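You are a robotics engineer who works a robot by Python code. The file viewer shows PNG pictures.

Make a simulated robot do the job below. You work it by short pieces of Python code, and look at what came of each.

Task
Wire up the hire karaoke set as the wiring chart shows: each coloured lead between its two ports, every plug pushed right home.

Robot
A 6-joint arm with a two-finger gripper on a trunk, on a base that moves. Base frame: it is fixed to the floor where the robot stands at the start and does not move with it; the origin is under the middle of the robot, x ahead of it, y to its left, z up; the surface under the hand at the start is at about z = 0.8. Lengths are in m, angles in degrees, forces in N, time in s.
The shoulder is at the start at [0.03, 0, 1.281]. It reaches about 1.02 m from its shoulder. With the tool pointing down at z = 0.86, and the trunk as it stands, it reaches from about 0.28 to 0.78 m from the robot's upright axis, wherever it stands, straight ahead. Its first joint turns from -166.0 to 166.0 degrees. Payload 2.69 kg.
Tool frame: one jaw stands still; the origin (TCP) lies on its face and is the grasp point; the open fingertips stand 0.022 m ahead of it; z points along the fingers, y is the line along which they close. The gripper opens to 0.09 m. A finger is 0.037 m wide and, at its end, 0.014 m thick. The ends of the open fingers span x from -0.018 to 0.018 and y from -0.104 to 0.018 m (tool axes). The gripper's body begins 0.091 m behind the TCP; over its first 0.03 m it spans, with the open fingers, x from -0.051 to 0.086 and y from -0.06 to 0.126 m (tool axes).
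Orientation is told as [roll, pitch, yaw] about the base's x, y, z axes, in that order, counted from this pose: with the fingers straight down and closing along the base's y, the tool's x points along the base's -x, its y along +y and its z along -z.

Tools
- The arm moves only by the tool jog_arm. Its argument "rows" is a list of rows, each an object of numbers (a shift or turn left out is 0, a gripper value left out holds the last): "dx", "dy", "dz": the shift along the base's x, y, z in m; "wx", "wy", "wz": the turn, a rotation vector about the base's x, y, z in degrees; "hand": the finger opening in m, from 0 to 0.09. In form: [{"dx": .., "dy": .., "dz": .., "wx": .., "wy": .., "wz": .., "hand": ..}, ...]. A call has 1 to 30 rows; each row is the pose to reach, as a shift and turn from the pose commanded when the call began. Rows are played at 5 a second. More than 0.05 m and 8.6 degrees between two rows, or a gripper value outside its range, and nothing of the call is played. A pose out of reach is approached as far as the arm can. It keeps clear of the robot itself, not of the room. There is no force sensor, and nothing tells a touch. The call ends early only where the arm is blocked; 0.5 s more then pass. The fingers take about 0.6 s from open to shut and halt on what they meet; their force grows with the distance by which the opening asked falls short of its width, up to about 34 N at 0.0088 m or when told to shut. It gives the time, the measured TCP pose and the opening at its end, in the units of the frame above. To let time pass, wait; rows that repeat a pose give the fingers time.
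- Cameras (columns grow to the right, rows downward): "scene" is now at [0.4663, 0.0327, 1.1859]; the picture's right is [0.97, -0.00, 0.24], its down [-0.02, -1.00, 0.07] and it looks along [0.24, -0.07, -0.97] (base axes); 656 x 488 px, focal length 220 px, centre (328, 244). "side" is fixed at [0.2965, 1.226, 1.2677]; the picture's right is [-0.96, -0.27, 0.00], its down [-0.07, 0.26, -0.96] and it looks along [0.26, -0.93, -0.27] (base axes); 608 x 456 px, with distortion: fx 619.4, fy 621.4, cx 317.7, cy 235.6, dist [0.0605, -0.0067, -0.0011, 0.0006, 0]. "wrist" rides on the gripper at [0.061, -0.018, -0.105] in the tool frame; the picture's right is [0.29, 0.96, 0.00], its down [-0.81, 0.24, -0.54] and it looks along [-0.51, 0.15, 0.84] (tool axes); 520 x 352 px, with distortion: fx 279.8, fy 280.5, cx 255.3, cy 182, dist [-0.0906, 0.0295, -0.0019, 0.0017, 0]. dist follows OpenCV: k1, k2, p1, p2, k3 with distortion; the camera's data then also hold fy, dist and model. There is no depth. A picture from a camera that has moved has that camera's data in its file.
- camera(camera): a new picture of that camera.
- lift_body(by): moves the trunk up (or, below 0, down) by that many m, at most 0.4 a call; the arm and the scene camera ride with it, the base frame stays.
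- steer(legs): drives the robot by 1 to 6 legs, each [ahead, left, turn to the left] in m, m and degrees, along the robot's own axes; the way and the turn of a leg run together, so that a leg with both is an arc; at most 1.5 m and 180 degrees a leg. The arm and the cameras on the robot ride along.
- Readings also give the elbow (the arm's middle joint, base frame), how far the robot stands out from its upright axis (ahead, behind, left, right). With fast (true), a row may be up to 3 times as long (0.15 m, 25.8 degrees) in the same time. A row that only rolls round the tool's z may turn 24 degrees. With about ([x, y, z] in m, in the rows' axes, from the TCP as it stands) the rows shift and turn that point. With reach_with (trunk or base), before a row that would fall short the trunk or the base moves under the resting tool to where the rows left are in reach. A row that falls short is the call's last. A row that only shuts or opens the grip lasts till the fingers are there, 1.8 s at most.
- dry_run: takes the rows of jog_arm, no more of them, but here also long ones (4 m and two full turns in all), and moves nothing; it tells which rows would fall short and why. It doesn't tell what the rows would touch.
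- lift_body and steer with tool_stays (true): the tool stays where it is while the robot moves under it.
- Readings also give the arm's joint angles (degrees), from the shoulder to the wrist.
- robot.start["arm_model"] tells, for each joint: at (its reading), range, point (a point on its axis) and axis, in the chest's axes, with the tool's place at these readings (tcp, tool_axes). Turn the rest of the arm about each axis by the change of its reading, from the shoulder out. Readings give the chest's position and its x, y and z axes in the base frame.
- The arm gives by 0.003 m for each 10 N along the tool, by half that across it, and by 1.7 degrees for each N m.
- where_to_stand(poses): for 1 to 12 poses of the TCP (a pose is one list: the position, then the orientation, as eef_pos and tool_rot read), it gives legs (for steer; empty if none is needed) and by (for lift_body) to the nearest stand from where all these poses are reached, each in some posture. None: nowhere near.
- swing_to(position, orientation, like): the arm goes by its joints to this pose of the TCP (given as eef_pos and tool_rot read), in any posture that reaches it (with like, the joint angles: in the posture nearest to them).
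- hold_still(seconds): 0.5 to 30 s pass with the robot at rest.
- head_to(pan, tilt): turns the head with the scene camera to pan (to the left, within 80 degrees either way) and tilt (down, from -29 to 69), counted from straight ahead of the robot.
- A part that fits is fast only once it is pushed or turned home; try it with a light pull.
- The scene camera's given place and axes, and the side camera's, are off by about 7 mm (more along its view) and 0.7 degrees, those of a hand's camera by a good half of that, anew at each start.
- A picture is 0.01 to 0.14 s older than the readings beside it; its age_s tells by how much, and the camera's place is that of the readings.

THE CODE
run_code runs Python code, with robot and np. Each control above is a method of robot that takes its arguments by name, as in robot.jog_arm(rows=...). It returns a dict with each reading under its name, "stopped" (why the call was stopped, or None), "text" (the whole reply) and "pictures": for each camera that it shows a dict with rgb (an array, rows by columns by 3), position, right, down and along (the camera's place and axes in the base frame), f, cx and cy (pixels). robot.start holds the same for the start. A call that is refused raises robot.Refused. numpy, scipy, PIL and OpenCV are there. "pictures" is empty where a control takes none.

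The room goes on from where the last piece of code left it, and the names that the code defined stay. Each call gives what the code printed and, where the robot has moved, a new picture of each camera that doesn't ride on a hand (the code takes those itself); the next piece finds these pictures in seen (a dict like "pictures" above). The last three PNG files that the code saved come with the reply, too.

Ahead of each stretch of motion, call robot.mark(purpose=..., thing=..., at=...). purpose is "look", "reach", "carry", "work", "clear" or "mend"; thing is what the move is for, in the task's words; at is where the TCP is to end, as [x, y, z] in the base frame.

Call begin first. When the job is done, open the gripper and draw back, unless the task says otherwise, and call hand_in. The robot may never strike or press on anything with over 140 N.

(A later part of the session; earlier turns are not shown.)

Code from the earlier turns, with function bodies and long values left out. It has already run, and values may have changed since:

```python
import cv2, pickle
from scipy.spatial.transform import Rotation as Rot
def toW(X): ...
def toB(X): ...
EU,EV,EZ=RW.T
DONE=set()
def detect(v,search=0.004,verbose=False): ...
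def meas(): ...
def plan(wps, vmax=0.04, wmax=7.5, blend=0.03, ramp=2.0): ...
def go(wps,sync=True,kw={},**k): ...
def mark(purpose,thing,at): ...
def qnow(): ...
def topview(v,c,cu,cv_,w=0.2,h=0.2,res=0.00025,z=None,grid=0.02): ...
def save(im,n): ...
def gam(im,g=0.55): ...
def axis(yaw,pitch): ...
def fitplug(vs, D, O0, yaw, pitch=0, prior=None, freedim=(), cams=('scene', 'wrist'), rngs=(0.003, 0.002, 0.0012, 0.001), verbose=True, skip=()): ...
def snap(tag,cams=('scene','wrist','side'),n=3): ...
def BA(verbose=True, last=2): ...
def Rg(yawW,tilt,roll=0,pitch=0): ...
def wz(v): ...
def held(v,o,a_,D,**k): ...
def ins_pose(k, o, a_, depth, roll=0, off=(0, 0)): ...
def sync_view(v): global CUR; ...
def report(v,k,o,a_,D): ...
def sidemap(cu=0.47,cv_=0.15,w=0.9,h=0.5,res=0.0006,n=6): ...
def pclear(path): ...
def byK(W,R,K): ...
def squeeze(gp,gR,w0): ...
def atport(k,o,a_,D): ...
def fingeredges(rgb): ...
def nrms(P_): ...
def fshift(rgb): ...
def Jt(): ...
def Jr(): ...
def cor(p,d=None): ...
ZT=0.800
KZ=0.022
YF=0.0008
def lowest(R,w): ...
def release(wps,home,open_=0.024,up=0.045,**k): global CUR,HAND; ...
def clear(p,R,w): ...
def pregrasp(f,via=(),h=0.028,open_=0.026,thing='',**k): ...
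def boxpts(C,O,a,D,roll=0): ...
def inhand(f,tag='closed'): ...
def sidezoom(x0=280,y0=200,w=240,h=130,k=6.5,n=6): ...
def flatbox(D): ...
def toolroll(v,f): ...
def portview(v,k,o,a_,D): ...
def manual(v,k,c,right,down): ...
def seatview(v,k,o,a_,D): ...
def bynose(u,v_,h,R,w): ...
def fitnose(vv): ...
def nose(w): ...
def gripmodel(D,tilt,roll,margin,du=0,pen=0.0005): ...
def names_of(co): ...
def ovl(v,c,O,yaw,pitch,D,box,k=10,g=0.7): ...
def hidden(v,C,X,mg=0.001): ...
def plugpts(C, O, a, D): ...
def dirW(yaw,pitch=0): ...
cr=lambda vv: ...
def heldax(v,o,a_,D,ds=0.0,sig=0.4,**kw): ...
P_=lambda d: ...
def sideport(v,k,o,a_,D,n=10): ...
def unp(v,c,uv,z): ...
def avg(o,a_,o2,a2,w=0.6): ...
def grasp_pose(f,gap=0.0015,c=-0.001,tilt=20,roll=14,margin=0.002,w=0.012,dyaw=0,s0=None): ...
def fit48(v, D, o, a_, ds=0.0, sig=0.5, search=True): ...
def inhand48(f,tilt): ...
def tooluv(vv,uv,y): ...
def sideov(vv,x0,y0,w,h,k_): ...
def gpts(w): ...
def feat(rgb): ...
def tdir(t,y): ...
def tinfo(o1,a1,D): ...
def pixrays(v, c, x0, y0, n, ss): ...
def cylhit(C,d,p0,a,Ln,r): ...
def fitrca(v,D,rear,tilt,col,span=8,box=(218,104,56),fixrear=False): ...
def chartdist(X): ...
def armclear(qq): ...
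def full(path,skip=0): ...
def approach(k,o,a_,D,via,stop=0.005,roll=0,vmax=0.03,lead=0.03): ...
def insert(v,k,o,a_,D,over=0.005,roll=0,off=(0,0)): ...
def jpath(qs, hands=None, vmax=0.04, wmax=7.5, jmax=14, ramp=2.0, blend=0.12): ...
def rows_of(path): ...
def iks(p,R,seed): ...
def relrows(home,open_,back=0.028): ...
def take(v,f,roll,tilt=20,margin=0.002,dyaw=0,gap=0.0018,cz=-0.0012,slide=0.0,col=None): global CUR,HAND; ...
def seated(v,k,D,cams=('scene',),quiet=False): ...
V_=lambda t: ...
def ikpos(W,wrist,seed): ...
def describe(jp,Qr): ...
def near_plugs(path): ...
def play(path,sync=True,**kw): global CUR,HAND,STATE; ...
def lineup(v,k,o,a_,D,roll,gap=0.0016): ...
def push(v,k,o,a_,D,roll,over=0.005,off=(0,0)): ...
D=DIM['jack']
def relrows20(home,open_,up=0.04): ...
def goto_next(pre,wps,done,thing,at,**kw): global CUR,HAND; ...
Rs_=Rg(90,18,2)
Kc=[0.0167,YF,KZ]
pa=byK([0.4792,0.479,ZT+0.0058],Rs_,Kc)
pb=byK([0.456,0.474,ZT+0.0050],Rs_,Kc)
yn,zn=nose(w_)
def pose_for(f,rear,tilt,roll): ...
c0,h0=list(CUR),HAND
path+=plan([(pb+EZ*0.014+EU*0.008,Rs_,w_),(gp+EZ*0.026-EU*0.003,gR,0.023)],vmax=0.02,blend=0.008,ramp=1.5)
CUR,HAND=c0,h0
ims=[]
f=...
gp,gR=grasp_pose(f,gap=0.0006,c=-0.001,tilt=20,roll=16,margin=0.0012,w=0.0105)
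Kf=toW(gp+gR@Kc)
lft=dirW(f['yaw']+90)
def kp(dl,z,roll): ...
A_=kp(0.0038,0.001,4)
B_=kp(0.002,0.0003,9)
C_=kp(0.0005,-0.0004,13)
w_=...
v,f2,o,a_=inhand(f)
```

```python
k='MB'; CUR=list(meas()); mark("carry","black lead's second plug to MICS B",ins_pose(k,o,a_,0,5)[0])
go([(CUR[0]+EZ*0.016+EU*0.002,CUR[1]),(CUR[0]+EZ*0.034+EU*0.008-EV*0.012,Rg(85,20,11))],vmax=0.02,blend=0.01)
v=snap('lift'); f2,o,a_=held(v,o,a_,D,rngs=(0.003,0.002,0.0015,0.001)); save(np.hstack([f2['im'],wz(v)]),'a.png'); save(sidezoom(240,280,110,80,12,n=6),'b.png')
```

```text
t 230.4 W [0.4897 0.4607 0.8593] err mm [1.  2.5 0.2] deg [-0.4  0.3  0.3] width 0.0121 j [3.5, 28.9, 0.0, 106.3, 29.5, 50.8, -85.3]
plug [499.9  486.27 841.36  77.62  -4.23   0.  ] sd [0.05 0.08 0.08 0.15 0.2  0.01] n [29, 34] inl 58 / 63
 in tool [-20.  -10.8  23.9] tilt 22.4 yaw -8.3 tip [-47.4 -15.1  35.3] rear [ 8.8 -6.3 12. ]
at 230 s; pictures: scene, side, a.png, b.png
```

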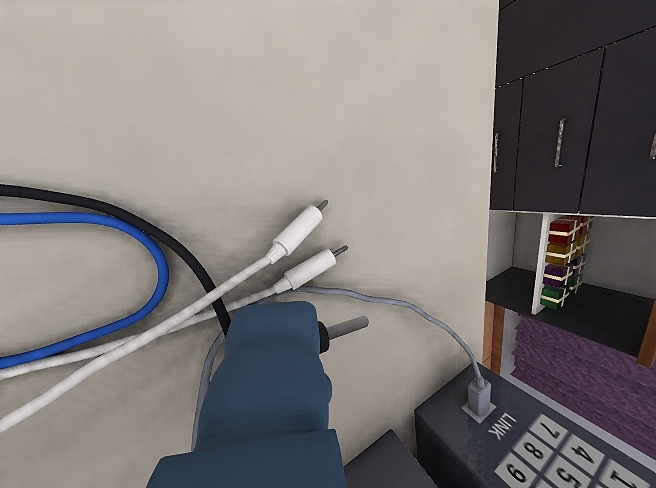

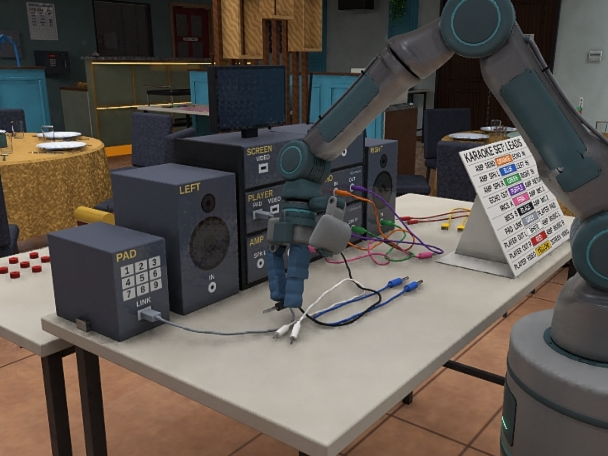

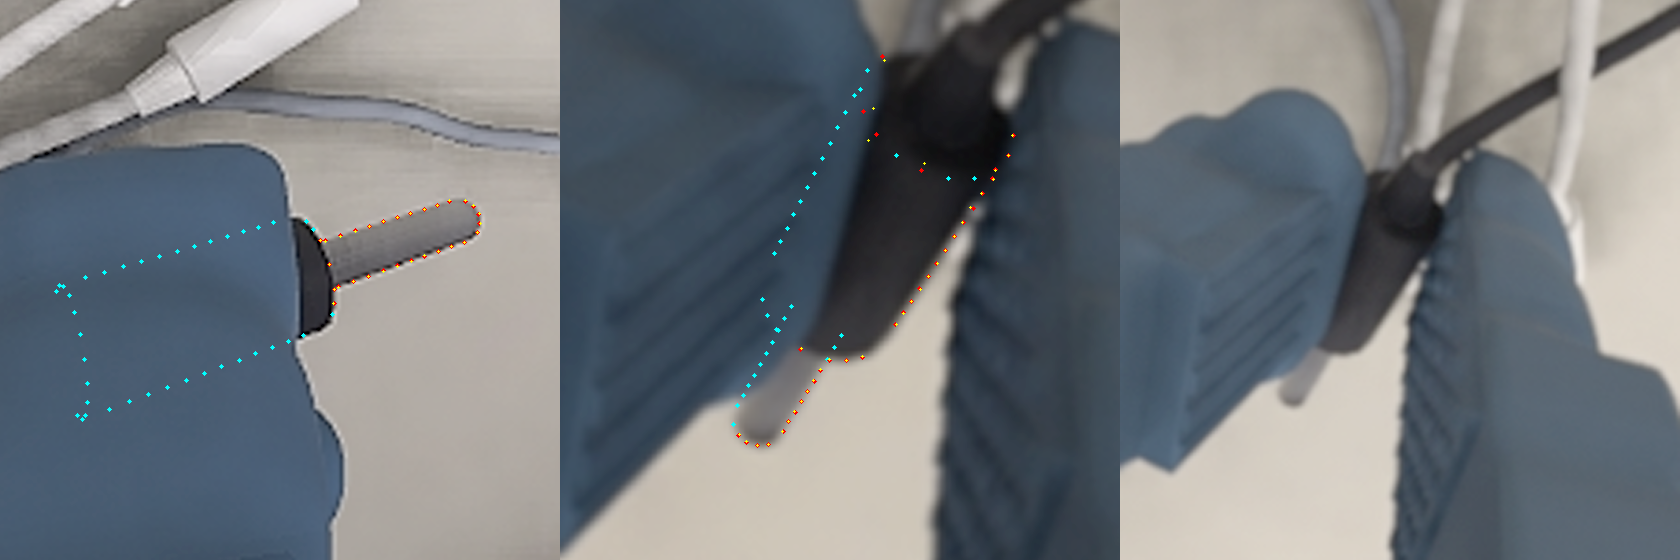

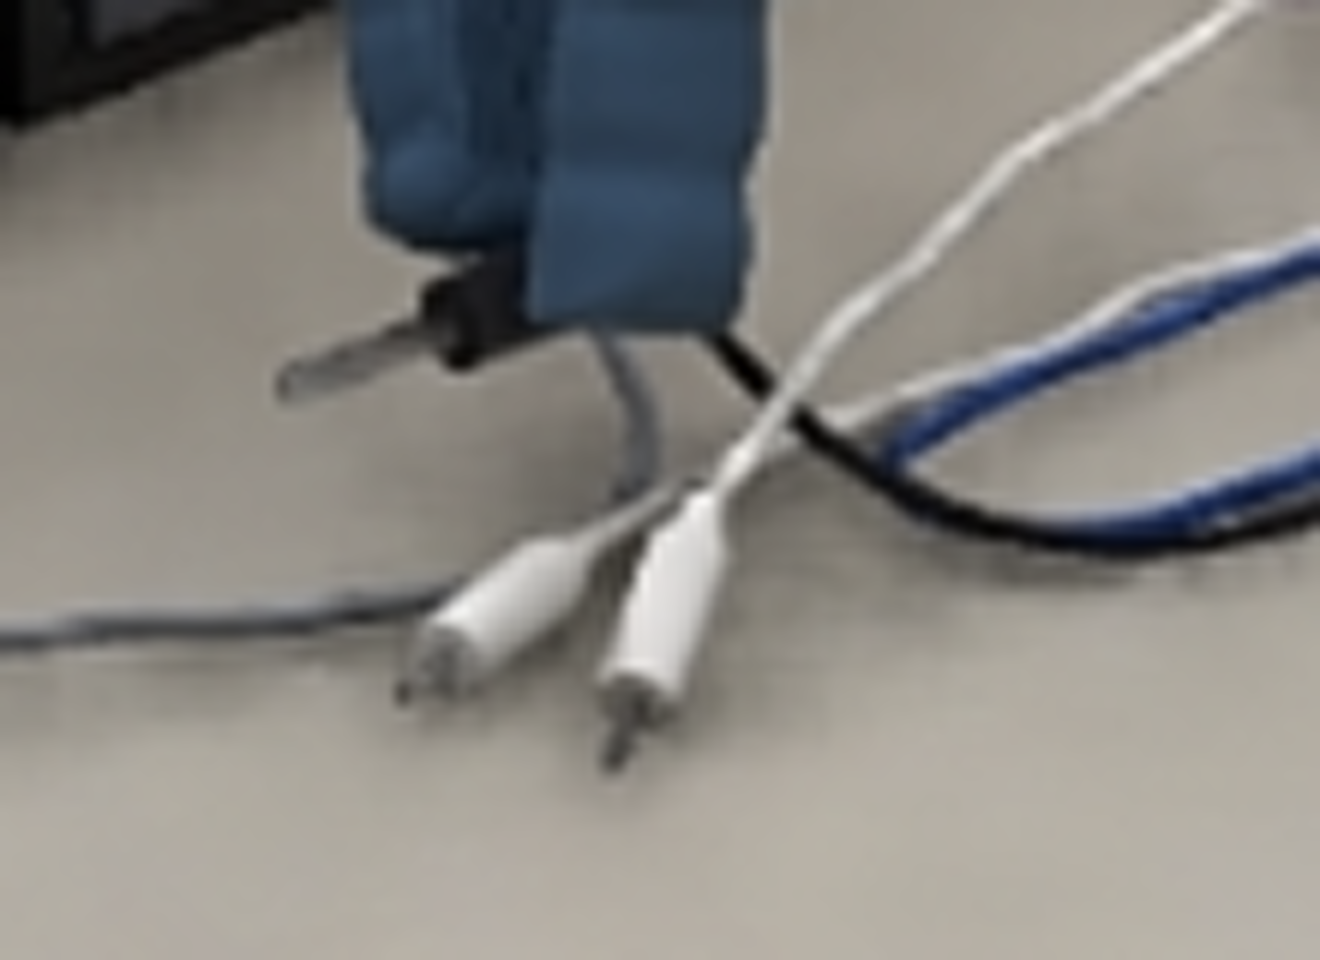

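```python
ro=0
via=[(toB([0.495,0.39,0.885]),Rg(50,20,5)),(toB([0.52,0.28,0.925]),Rg(25,21,2)),(toB([0.56,0.14,1.015]),Rg(12,22,0))]
path,ok=approach(k,o,a_,D,via,roll=ro); near_plugs(path+[(*ins_pose(k,o,a_,0,ro),0.022)]); print(clear(*ins_pose(k,o,a_,0,ro),0.012))
if ok:
    play(path); v=atport(k,o,a_,D); f2,o2,a2=held(v,o,a_,D,rngs=(0.0015,0.001,0.001)); report(v,k,o2,a2,D)
    save(np.hstack([f2['im'],wz(v)]),'a.png'); im,vs_=sidemap(0.47,0.28); save(im,'c.png'); save(sidezoom(250,140,220,200,6),'b.png')
```

```text
OK rows 25 err 0.0000 min [  4.   9.  89.  13.  30. -85.] max [ 43.  29. 122.  31.  54. -32.] step [3. 3. 4. 3. 4. 6.]
  clear of panel, chart (mm) [40 71] at rows [23 17] of 25
  arm clear of chart, cabinets [120 100] at [19  0]
  plugs {}
(2, 86)
t 236.1 W [0.6135 0.0392 1.0622] err mm [-1.  -0.1 -1. ] deg [-0.1 -0.2  0. ] width 0.0121 j [42.4, 17.1, 0.0, 90.4, 13.5, 53.1, -35.7]
  rings [('scene', 'OUTR'), ('scene', 'MA'), ('scene', 'MB'), ('wrist', 'SPKL'), ('wrist', 'MUSL'), ('wrist', 'MUSR'), ('wrist', 'PVID'), ('wrist', 'OUTL'), ('wrist', 'OUTR'), ('wrist', 'SVID'), ('wrist', 'LIN'), ('wrist', 'MB')]
  tip-port mm u -5.6 v -1.6 z -0.4 | shoulder gap 35.6 | yaw -0.0 pitch 0.3
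plug [ 642.71   31.52 1048.27    1.      0.25    0.  ] sd [0.1  0.05 0.09 0.16 0.25 0.01] n [30, 29] inl 55 / 59
 in tool [-20.  -11.2  23.9] tilt 22.4 yaw -7.7 tip [-47.5 -15.2  35.2] rear [ 8.8 -7.  11.9]
  tip-port mm u -5.5 v -1.6 z -0.3 | shoulder gap 35.5 | yaw 0.6 pitch 0.3
at 236 s; pictures: scene, side, a.png, c.png, b.png
```

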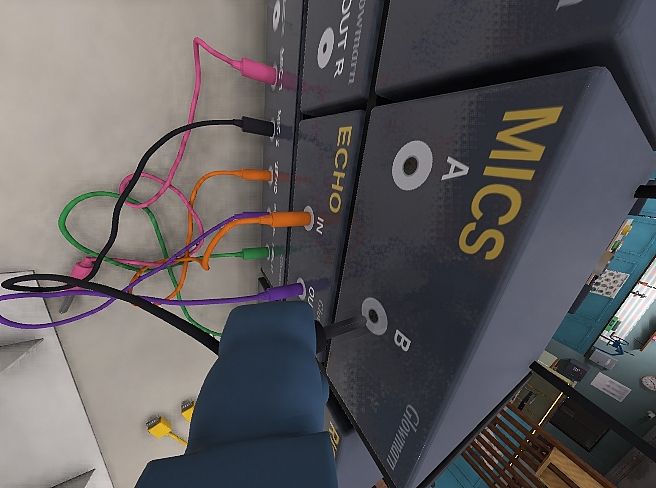

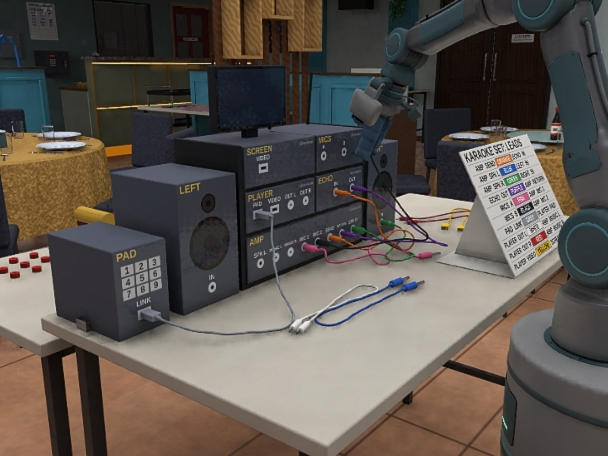

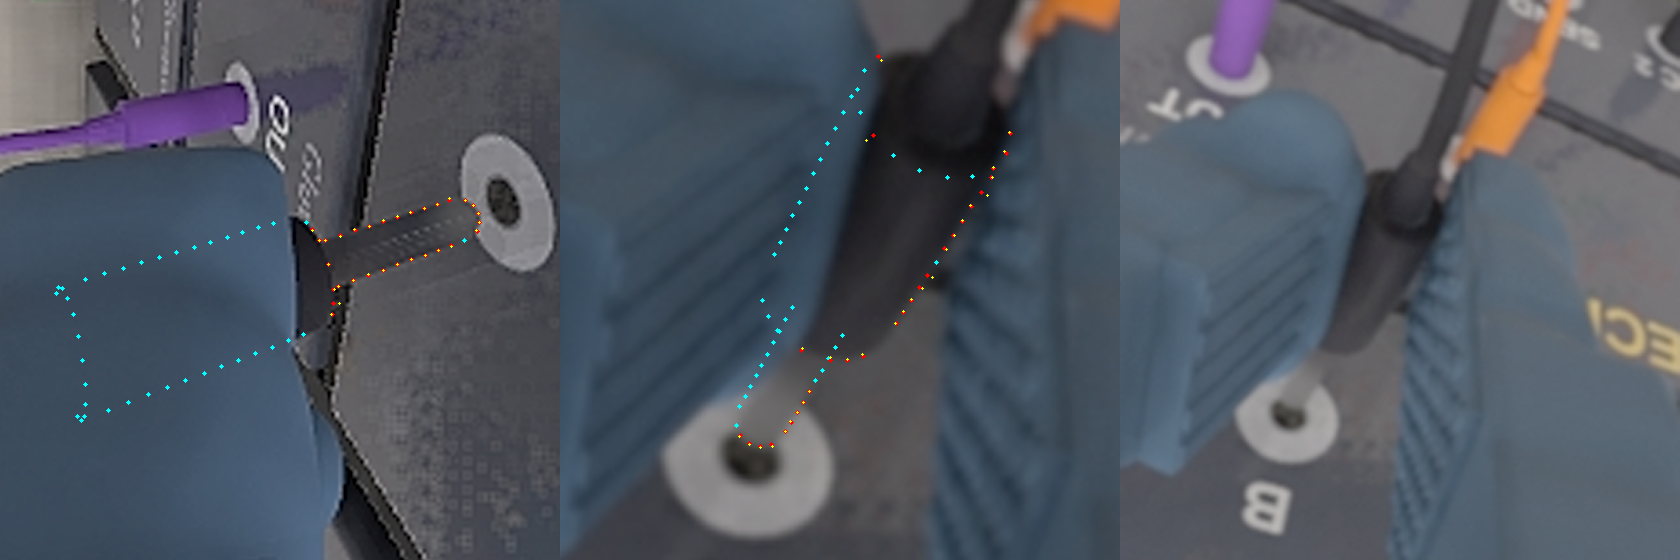

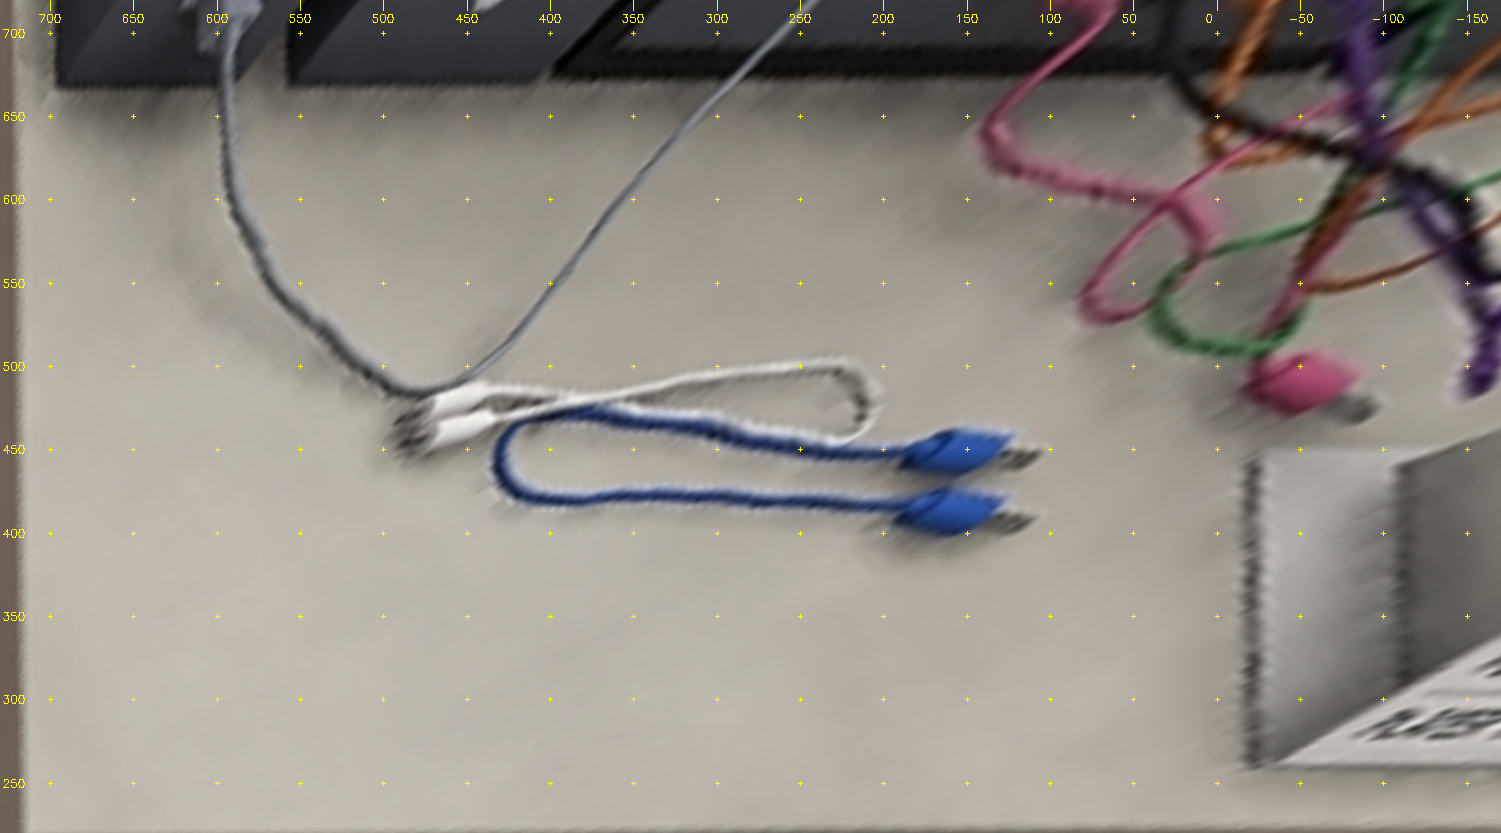

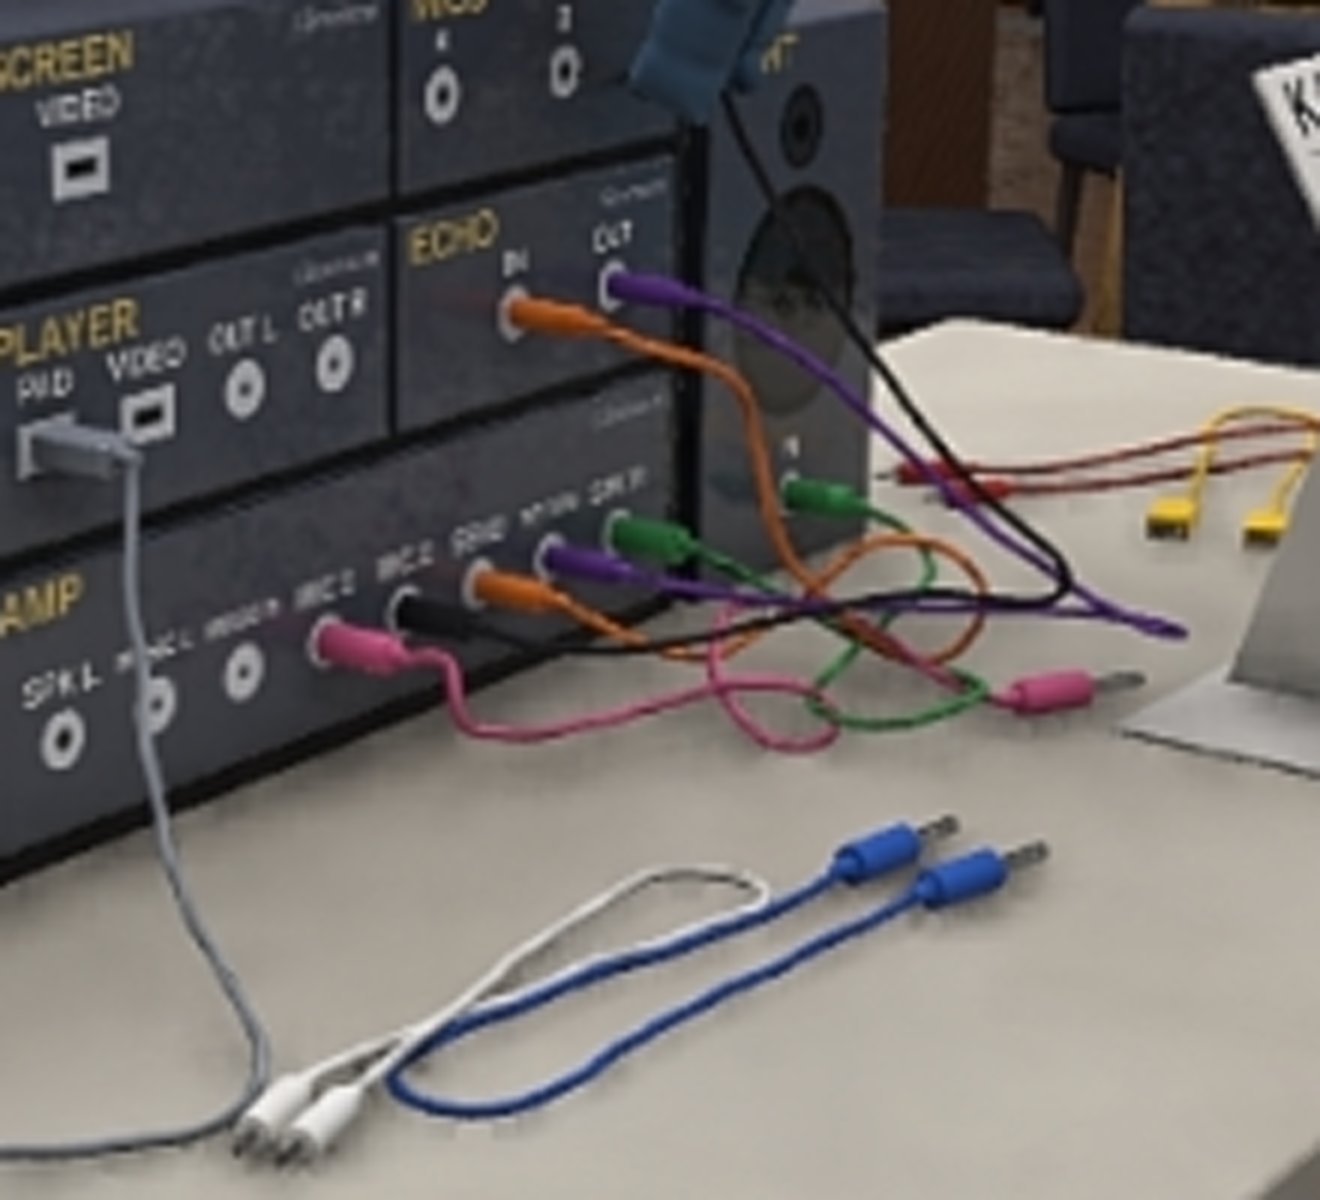

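```python
o,a_=avg(o,a_,o2,a2,0.6); vtop=v
mark("work","black plug into MICS B",ins_pose(k,o,a_,0,ro)[0])
v,d,HOME=insert(v,k,o,a_,D,roll=ro); print(clear(v['pos']+v['e'][:3],v['R'],0.012))
save(seatview(v,k,o,a_,D),'a.png'); save(topview(vtop,'scene',0.56,0.03,0.32,0.26,0.00025),'b.png'); save(sidezoom(345,215,125,65,13,n=8),'c.png')
```

```text
t 238.2 W [0.6496 0.0409 1.0632] err mm [-4.9  0.9  0. ] deg [-0.   0.3 -0.3] width 0.0121 j [40.7, 22.4, 0.0, 82.5, 11.9, 55.7, -32.0]
  tip-port mm u 30.2 v -0.2 z 0.1 | shoulder gap -0.2 | yaw -0.3 pitch -0.3
(2, 88)
at 238 s; pictures: scene, side, a.png, b.png, c.png
```

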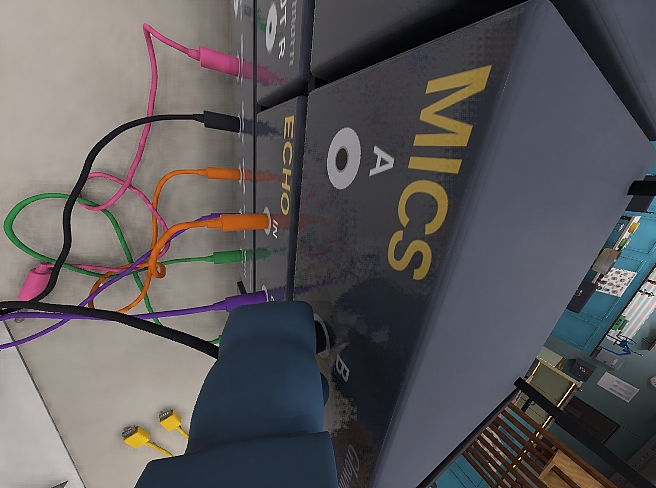

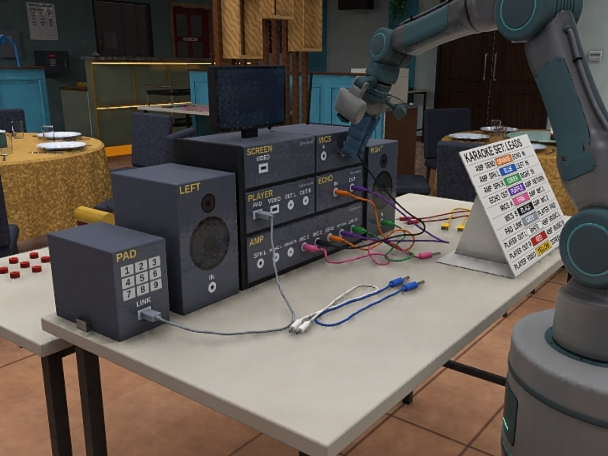

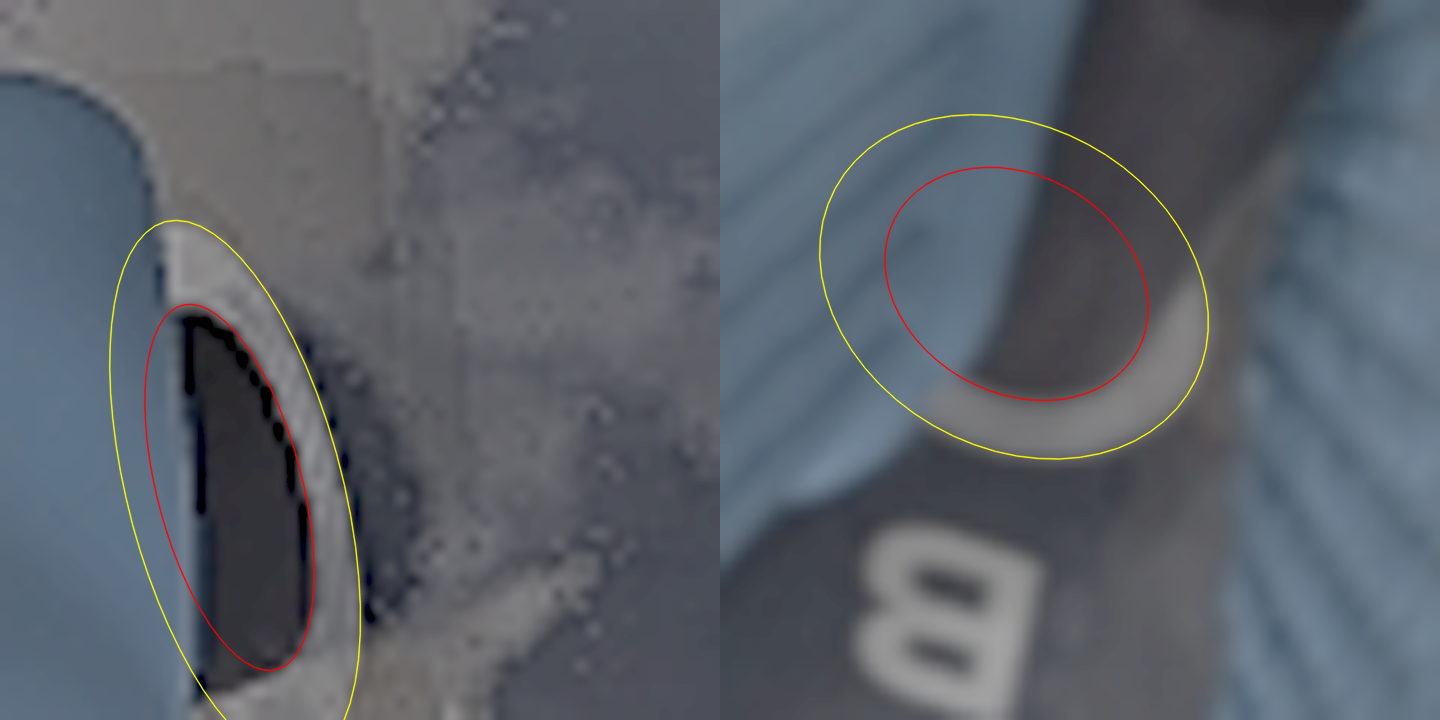

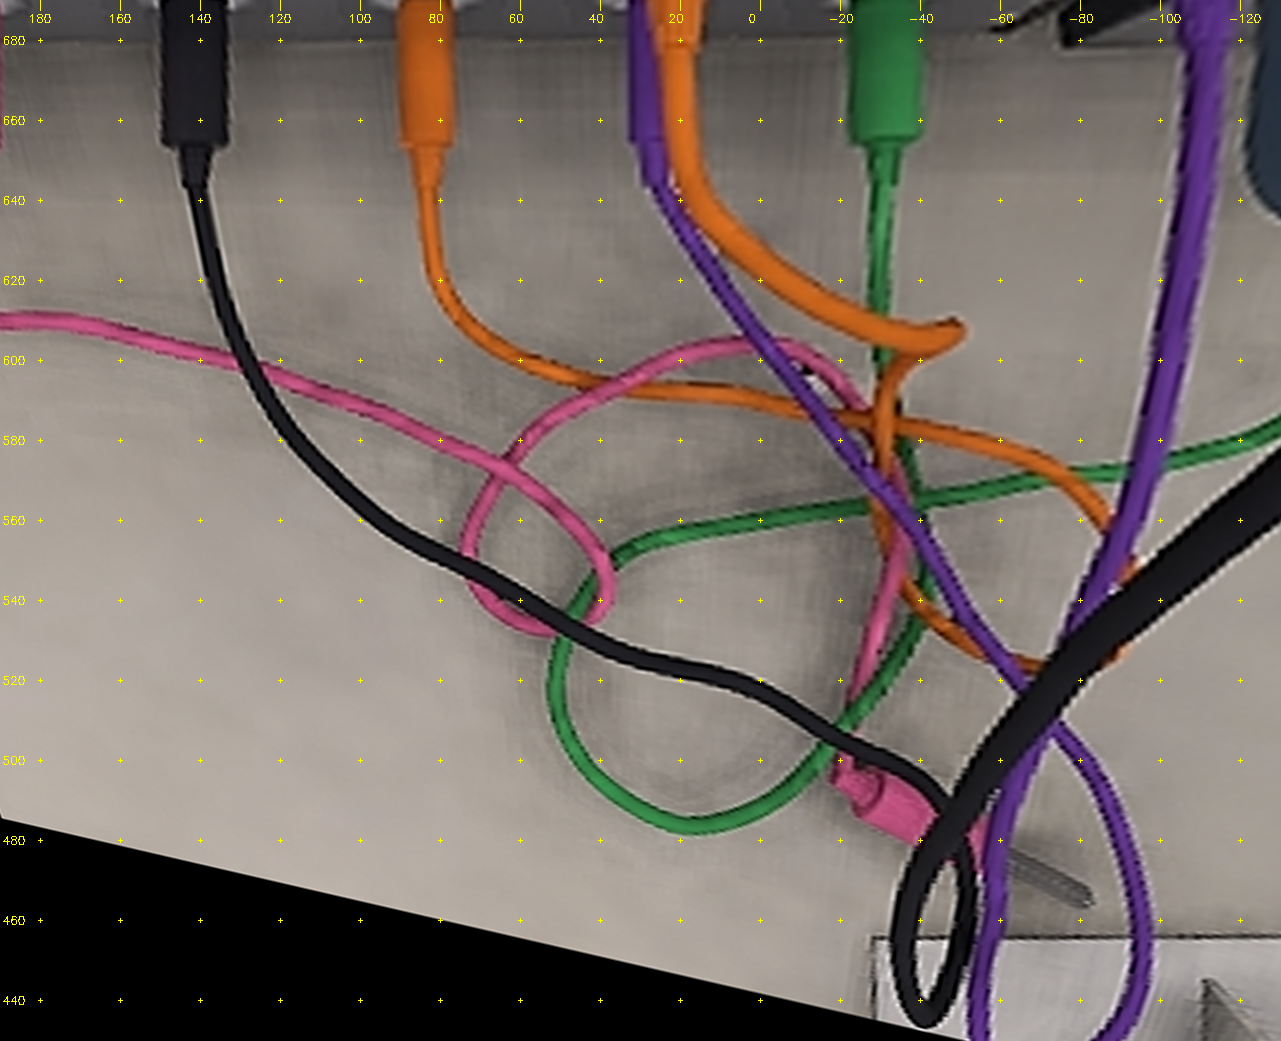

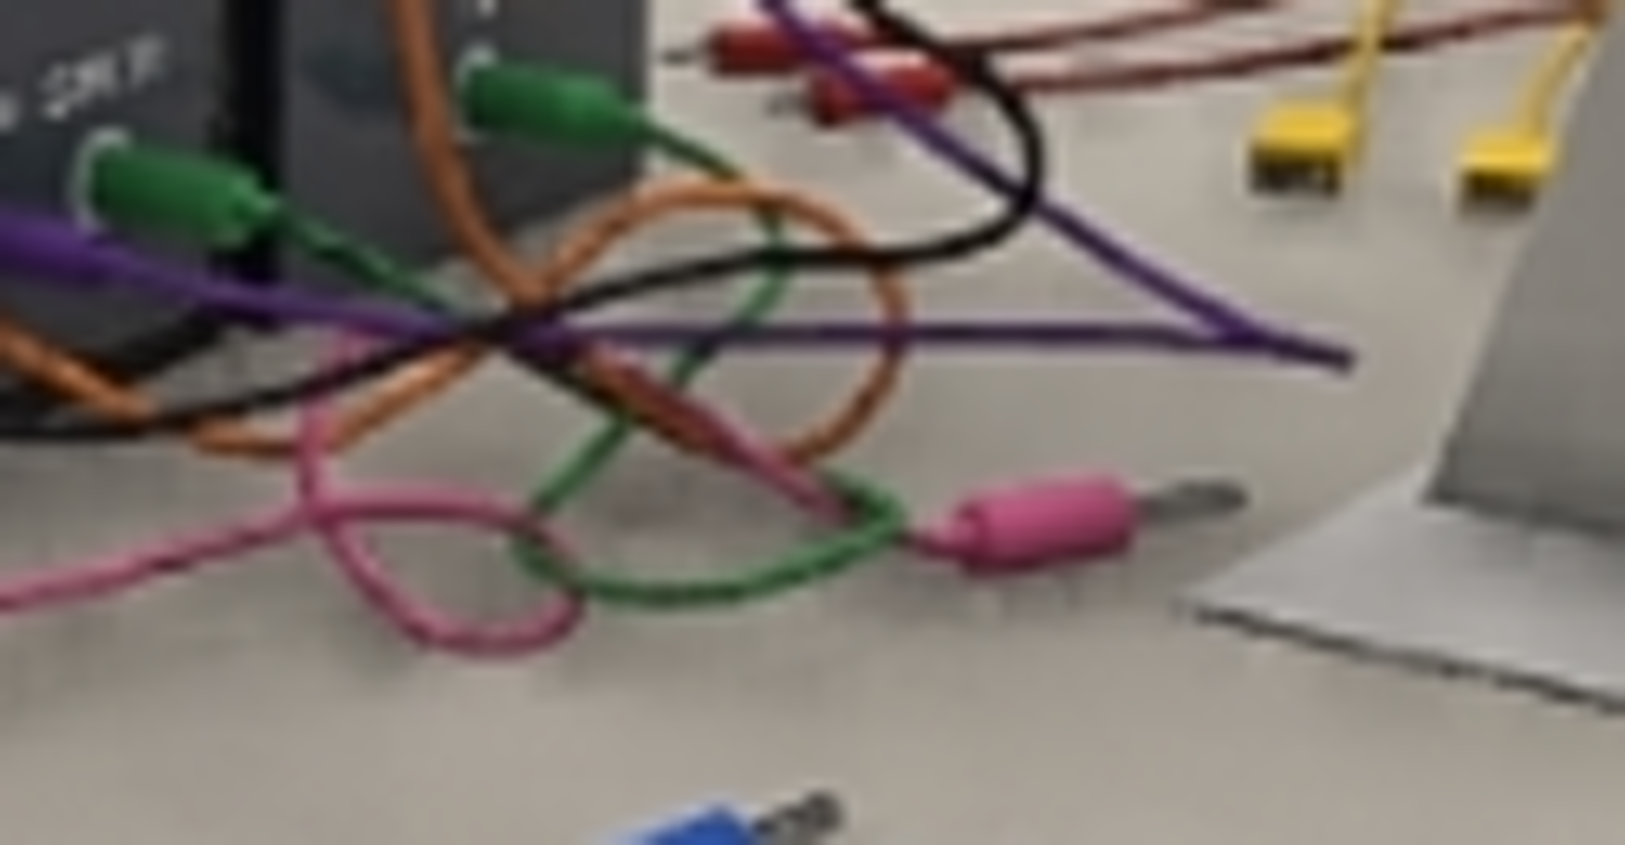

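```python
import inspect
DONE.add('MB')
names=['toW','toB','snap','detect','BA','topview','sidemap','sidezoom','unp','wz','sz','portview','seatview','sideport','save','V_','findplug','fitplug','held','fitrca','avg','seated','gripmodel','Rg','grasp_pose','pose_for','pregrasp','take','inhand','approach','play','atport','report','insert','lineup','push','ins_pose','relrows','relrows20','goto_next','plan','go','check','pclear','clear','full','armclear','near_plugs','iks','ikpos','jpath','rows_of','describe','byK','bynose','Kc','nose','lowest','dirW','mark','sync_view','chartshift','meas','flatbox','toolroll']
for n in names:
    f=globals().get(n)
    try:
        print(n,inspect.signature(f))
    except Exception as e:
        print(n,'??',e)
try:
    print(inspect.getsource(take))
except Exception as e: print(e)
```

```text
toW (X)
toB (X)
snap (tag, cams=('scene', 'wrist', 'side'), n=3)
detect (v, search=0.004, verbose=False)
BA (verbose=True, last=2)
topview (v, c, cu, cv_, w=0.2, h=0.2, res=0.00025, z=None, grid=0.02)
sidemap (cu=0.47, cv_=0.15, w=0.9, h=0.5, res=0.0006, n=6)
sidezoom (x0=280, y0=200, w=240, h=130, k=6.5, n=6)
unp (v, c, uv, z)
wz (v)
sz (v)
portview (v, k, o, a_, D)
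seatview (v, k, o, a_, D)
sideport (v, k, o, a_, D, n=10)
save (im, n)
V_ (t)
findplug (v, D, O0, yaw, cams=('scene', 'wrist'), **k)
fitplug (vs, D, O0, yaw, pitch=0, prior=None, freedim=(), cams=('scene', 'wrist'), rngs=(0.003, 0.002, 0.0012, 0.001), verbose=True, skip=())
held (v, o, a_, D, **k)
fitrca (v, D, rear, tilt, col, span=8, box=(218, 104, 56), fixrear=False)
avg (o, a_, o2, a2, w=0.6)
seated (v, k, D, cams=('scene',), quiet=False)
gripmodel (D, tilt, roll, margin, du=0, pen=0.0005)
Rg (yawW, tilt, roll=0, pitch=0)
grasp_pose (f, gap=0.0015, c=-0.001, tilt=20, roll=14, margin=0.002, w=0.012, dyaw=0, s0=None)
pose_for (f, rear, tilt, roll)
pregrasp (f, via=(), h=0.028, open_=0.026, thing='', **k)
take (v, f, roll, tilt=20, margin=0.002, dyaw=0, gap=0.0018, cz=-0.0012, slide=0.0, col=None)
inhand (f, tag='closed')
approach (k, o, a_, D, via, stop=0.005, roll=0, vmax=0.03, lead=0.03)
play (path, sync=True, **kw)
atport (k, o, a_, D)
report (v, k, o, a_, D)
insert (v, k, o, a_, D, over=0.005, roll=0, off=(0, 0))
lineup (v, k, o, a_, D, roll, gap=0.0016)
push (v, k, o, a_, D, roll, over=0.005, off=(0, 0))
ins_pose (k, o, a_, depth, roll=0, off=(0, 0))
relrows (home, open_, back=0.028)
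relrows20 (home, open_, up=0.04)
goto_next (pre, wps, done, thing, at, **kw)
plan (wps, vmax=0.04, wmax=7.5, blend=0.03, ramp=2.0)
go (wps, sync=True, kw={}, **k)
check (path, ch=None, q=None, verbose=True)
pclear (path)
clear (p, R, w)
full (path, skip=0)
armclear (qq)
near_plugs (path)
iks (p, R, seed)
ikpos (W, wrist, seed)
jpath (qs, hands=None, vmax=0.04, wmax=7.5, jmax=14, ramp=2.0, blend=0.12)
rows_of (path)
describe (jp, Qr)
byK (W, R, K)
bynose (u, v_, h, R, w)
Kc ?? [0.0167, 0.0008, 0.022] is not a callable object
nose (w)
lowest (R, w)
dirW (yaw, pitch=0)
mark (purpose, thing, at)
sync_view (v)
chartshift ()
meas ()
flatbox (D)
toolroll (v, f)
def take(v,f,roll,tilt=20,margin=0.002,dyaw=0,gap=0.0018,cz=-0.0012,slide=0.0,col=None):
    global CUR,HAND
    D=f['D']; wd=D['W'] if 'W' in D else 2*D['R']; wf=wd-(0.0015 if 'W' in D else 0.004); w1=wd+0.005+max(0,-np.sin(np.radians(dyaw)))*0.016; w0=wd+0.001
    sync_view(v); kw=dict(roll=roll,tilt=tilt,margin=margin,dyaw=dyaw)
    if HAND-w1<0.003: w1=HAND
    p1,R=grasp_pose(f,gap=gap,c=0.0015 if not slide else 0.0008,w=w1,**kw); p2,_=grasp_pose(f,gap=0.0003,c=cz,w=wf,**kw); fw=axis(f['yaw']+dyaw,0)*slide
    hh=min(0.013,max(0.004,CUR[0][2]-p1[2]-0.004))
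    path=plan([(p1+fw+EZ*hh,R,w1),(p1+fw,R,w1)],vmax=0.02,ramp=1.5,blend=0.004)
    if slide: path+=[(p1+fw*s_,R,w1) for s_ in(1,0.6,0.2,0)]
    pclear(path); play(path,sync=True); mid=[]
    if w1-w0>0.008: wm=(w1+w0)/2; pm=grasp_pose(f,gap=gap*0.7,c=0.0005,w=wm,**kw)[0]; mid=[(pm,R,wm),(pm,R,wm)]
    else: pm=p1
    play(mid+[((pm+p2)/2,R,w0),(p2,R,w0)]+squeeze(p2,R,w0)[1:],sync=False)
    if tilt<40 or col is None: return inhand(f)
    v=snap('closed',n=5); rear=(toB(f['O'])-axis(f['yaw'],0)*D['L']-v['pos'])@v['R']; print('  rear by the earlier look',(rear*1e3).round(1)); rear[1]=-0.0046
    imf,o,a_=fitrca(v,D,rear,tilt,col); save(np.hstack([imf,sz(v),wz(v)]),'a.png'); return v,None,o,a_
at 238 s; pictures: none, as the robot has not moved
```

```python
v=snap('now'); save(v['pics']['scene']['rgb'],'a.png'); save(v['pics']['wrist']['rgb'],'b.png'); save(cv2.resize(v['pics']['side']['rgb'],None,fx=2,fy=2,interpolation=cv2.INTER_CUBIC),'c.png')
print(qnow())
```

```text
[ 40.7  22.4  82.5  11.9  55.7 -32. ]
at 238 s; pictures: a.png, b.png, c.png
```

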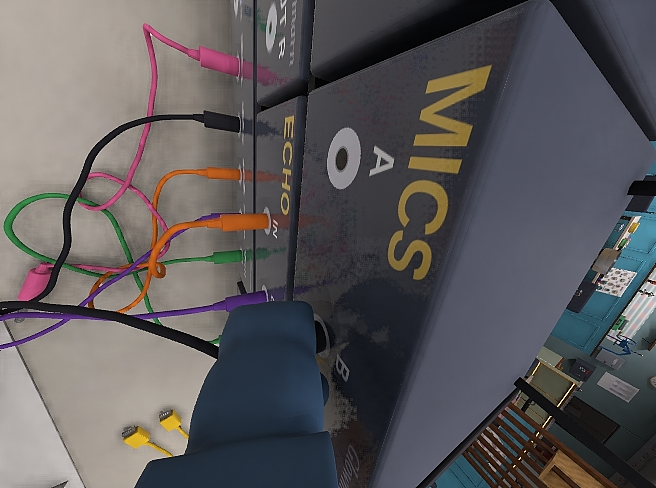

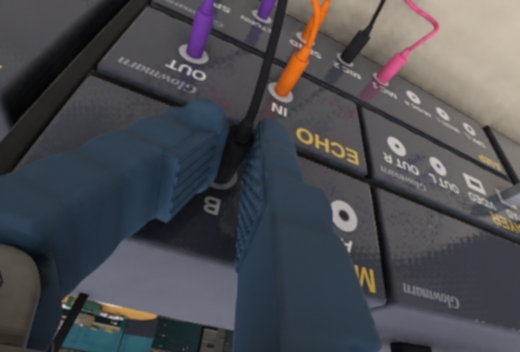

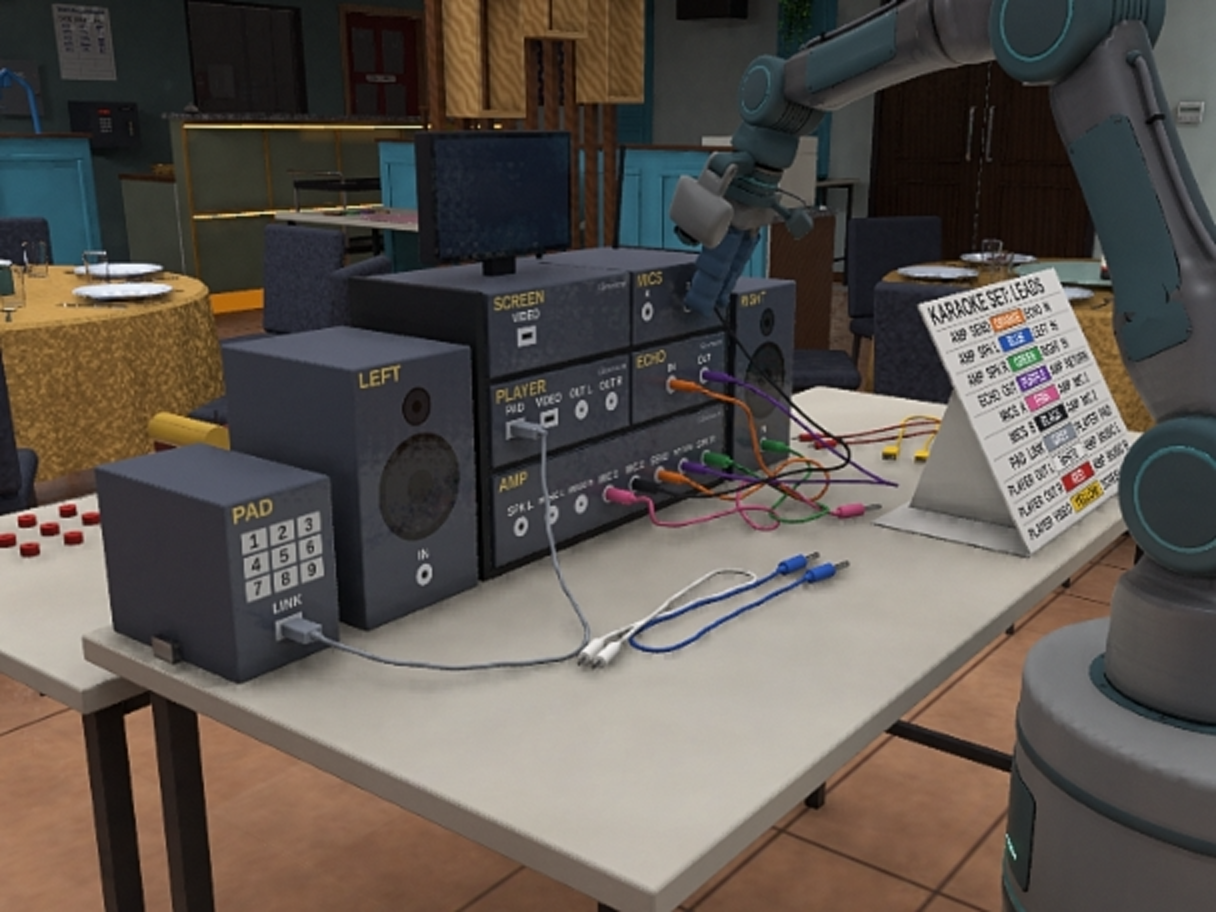

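```python
v=snap('now',n=8)
save(sidezoom(290,170,200,120,7.5,n=10),'a.png')
im=v['pics']['scene']['rgb'][0:380,0:290]; save(gam(cv2.resize(im,None,fx=3.6,fy=3.6,interpolation=cv2.INTER_CUBIC),0.85),'b.png')
save(topview(v,'scene',0.55,0.04,0.36,0.28,0.0003),'c.png')
```

```text
at 238 s; pictures: a.png, b.png, c.png
```

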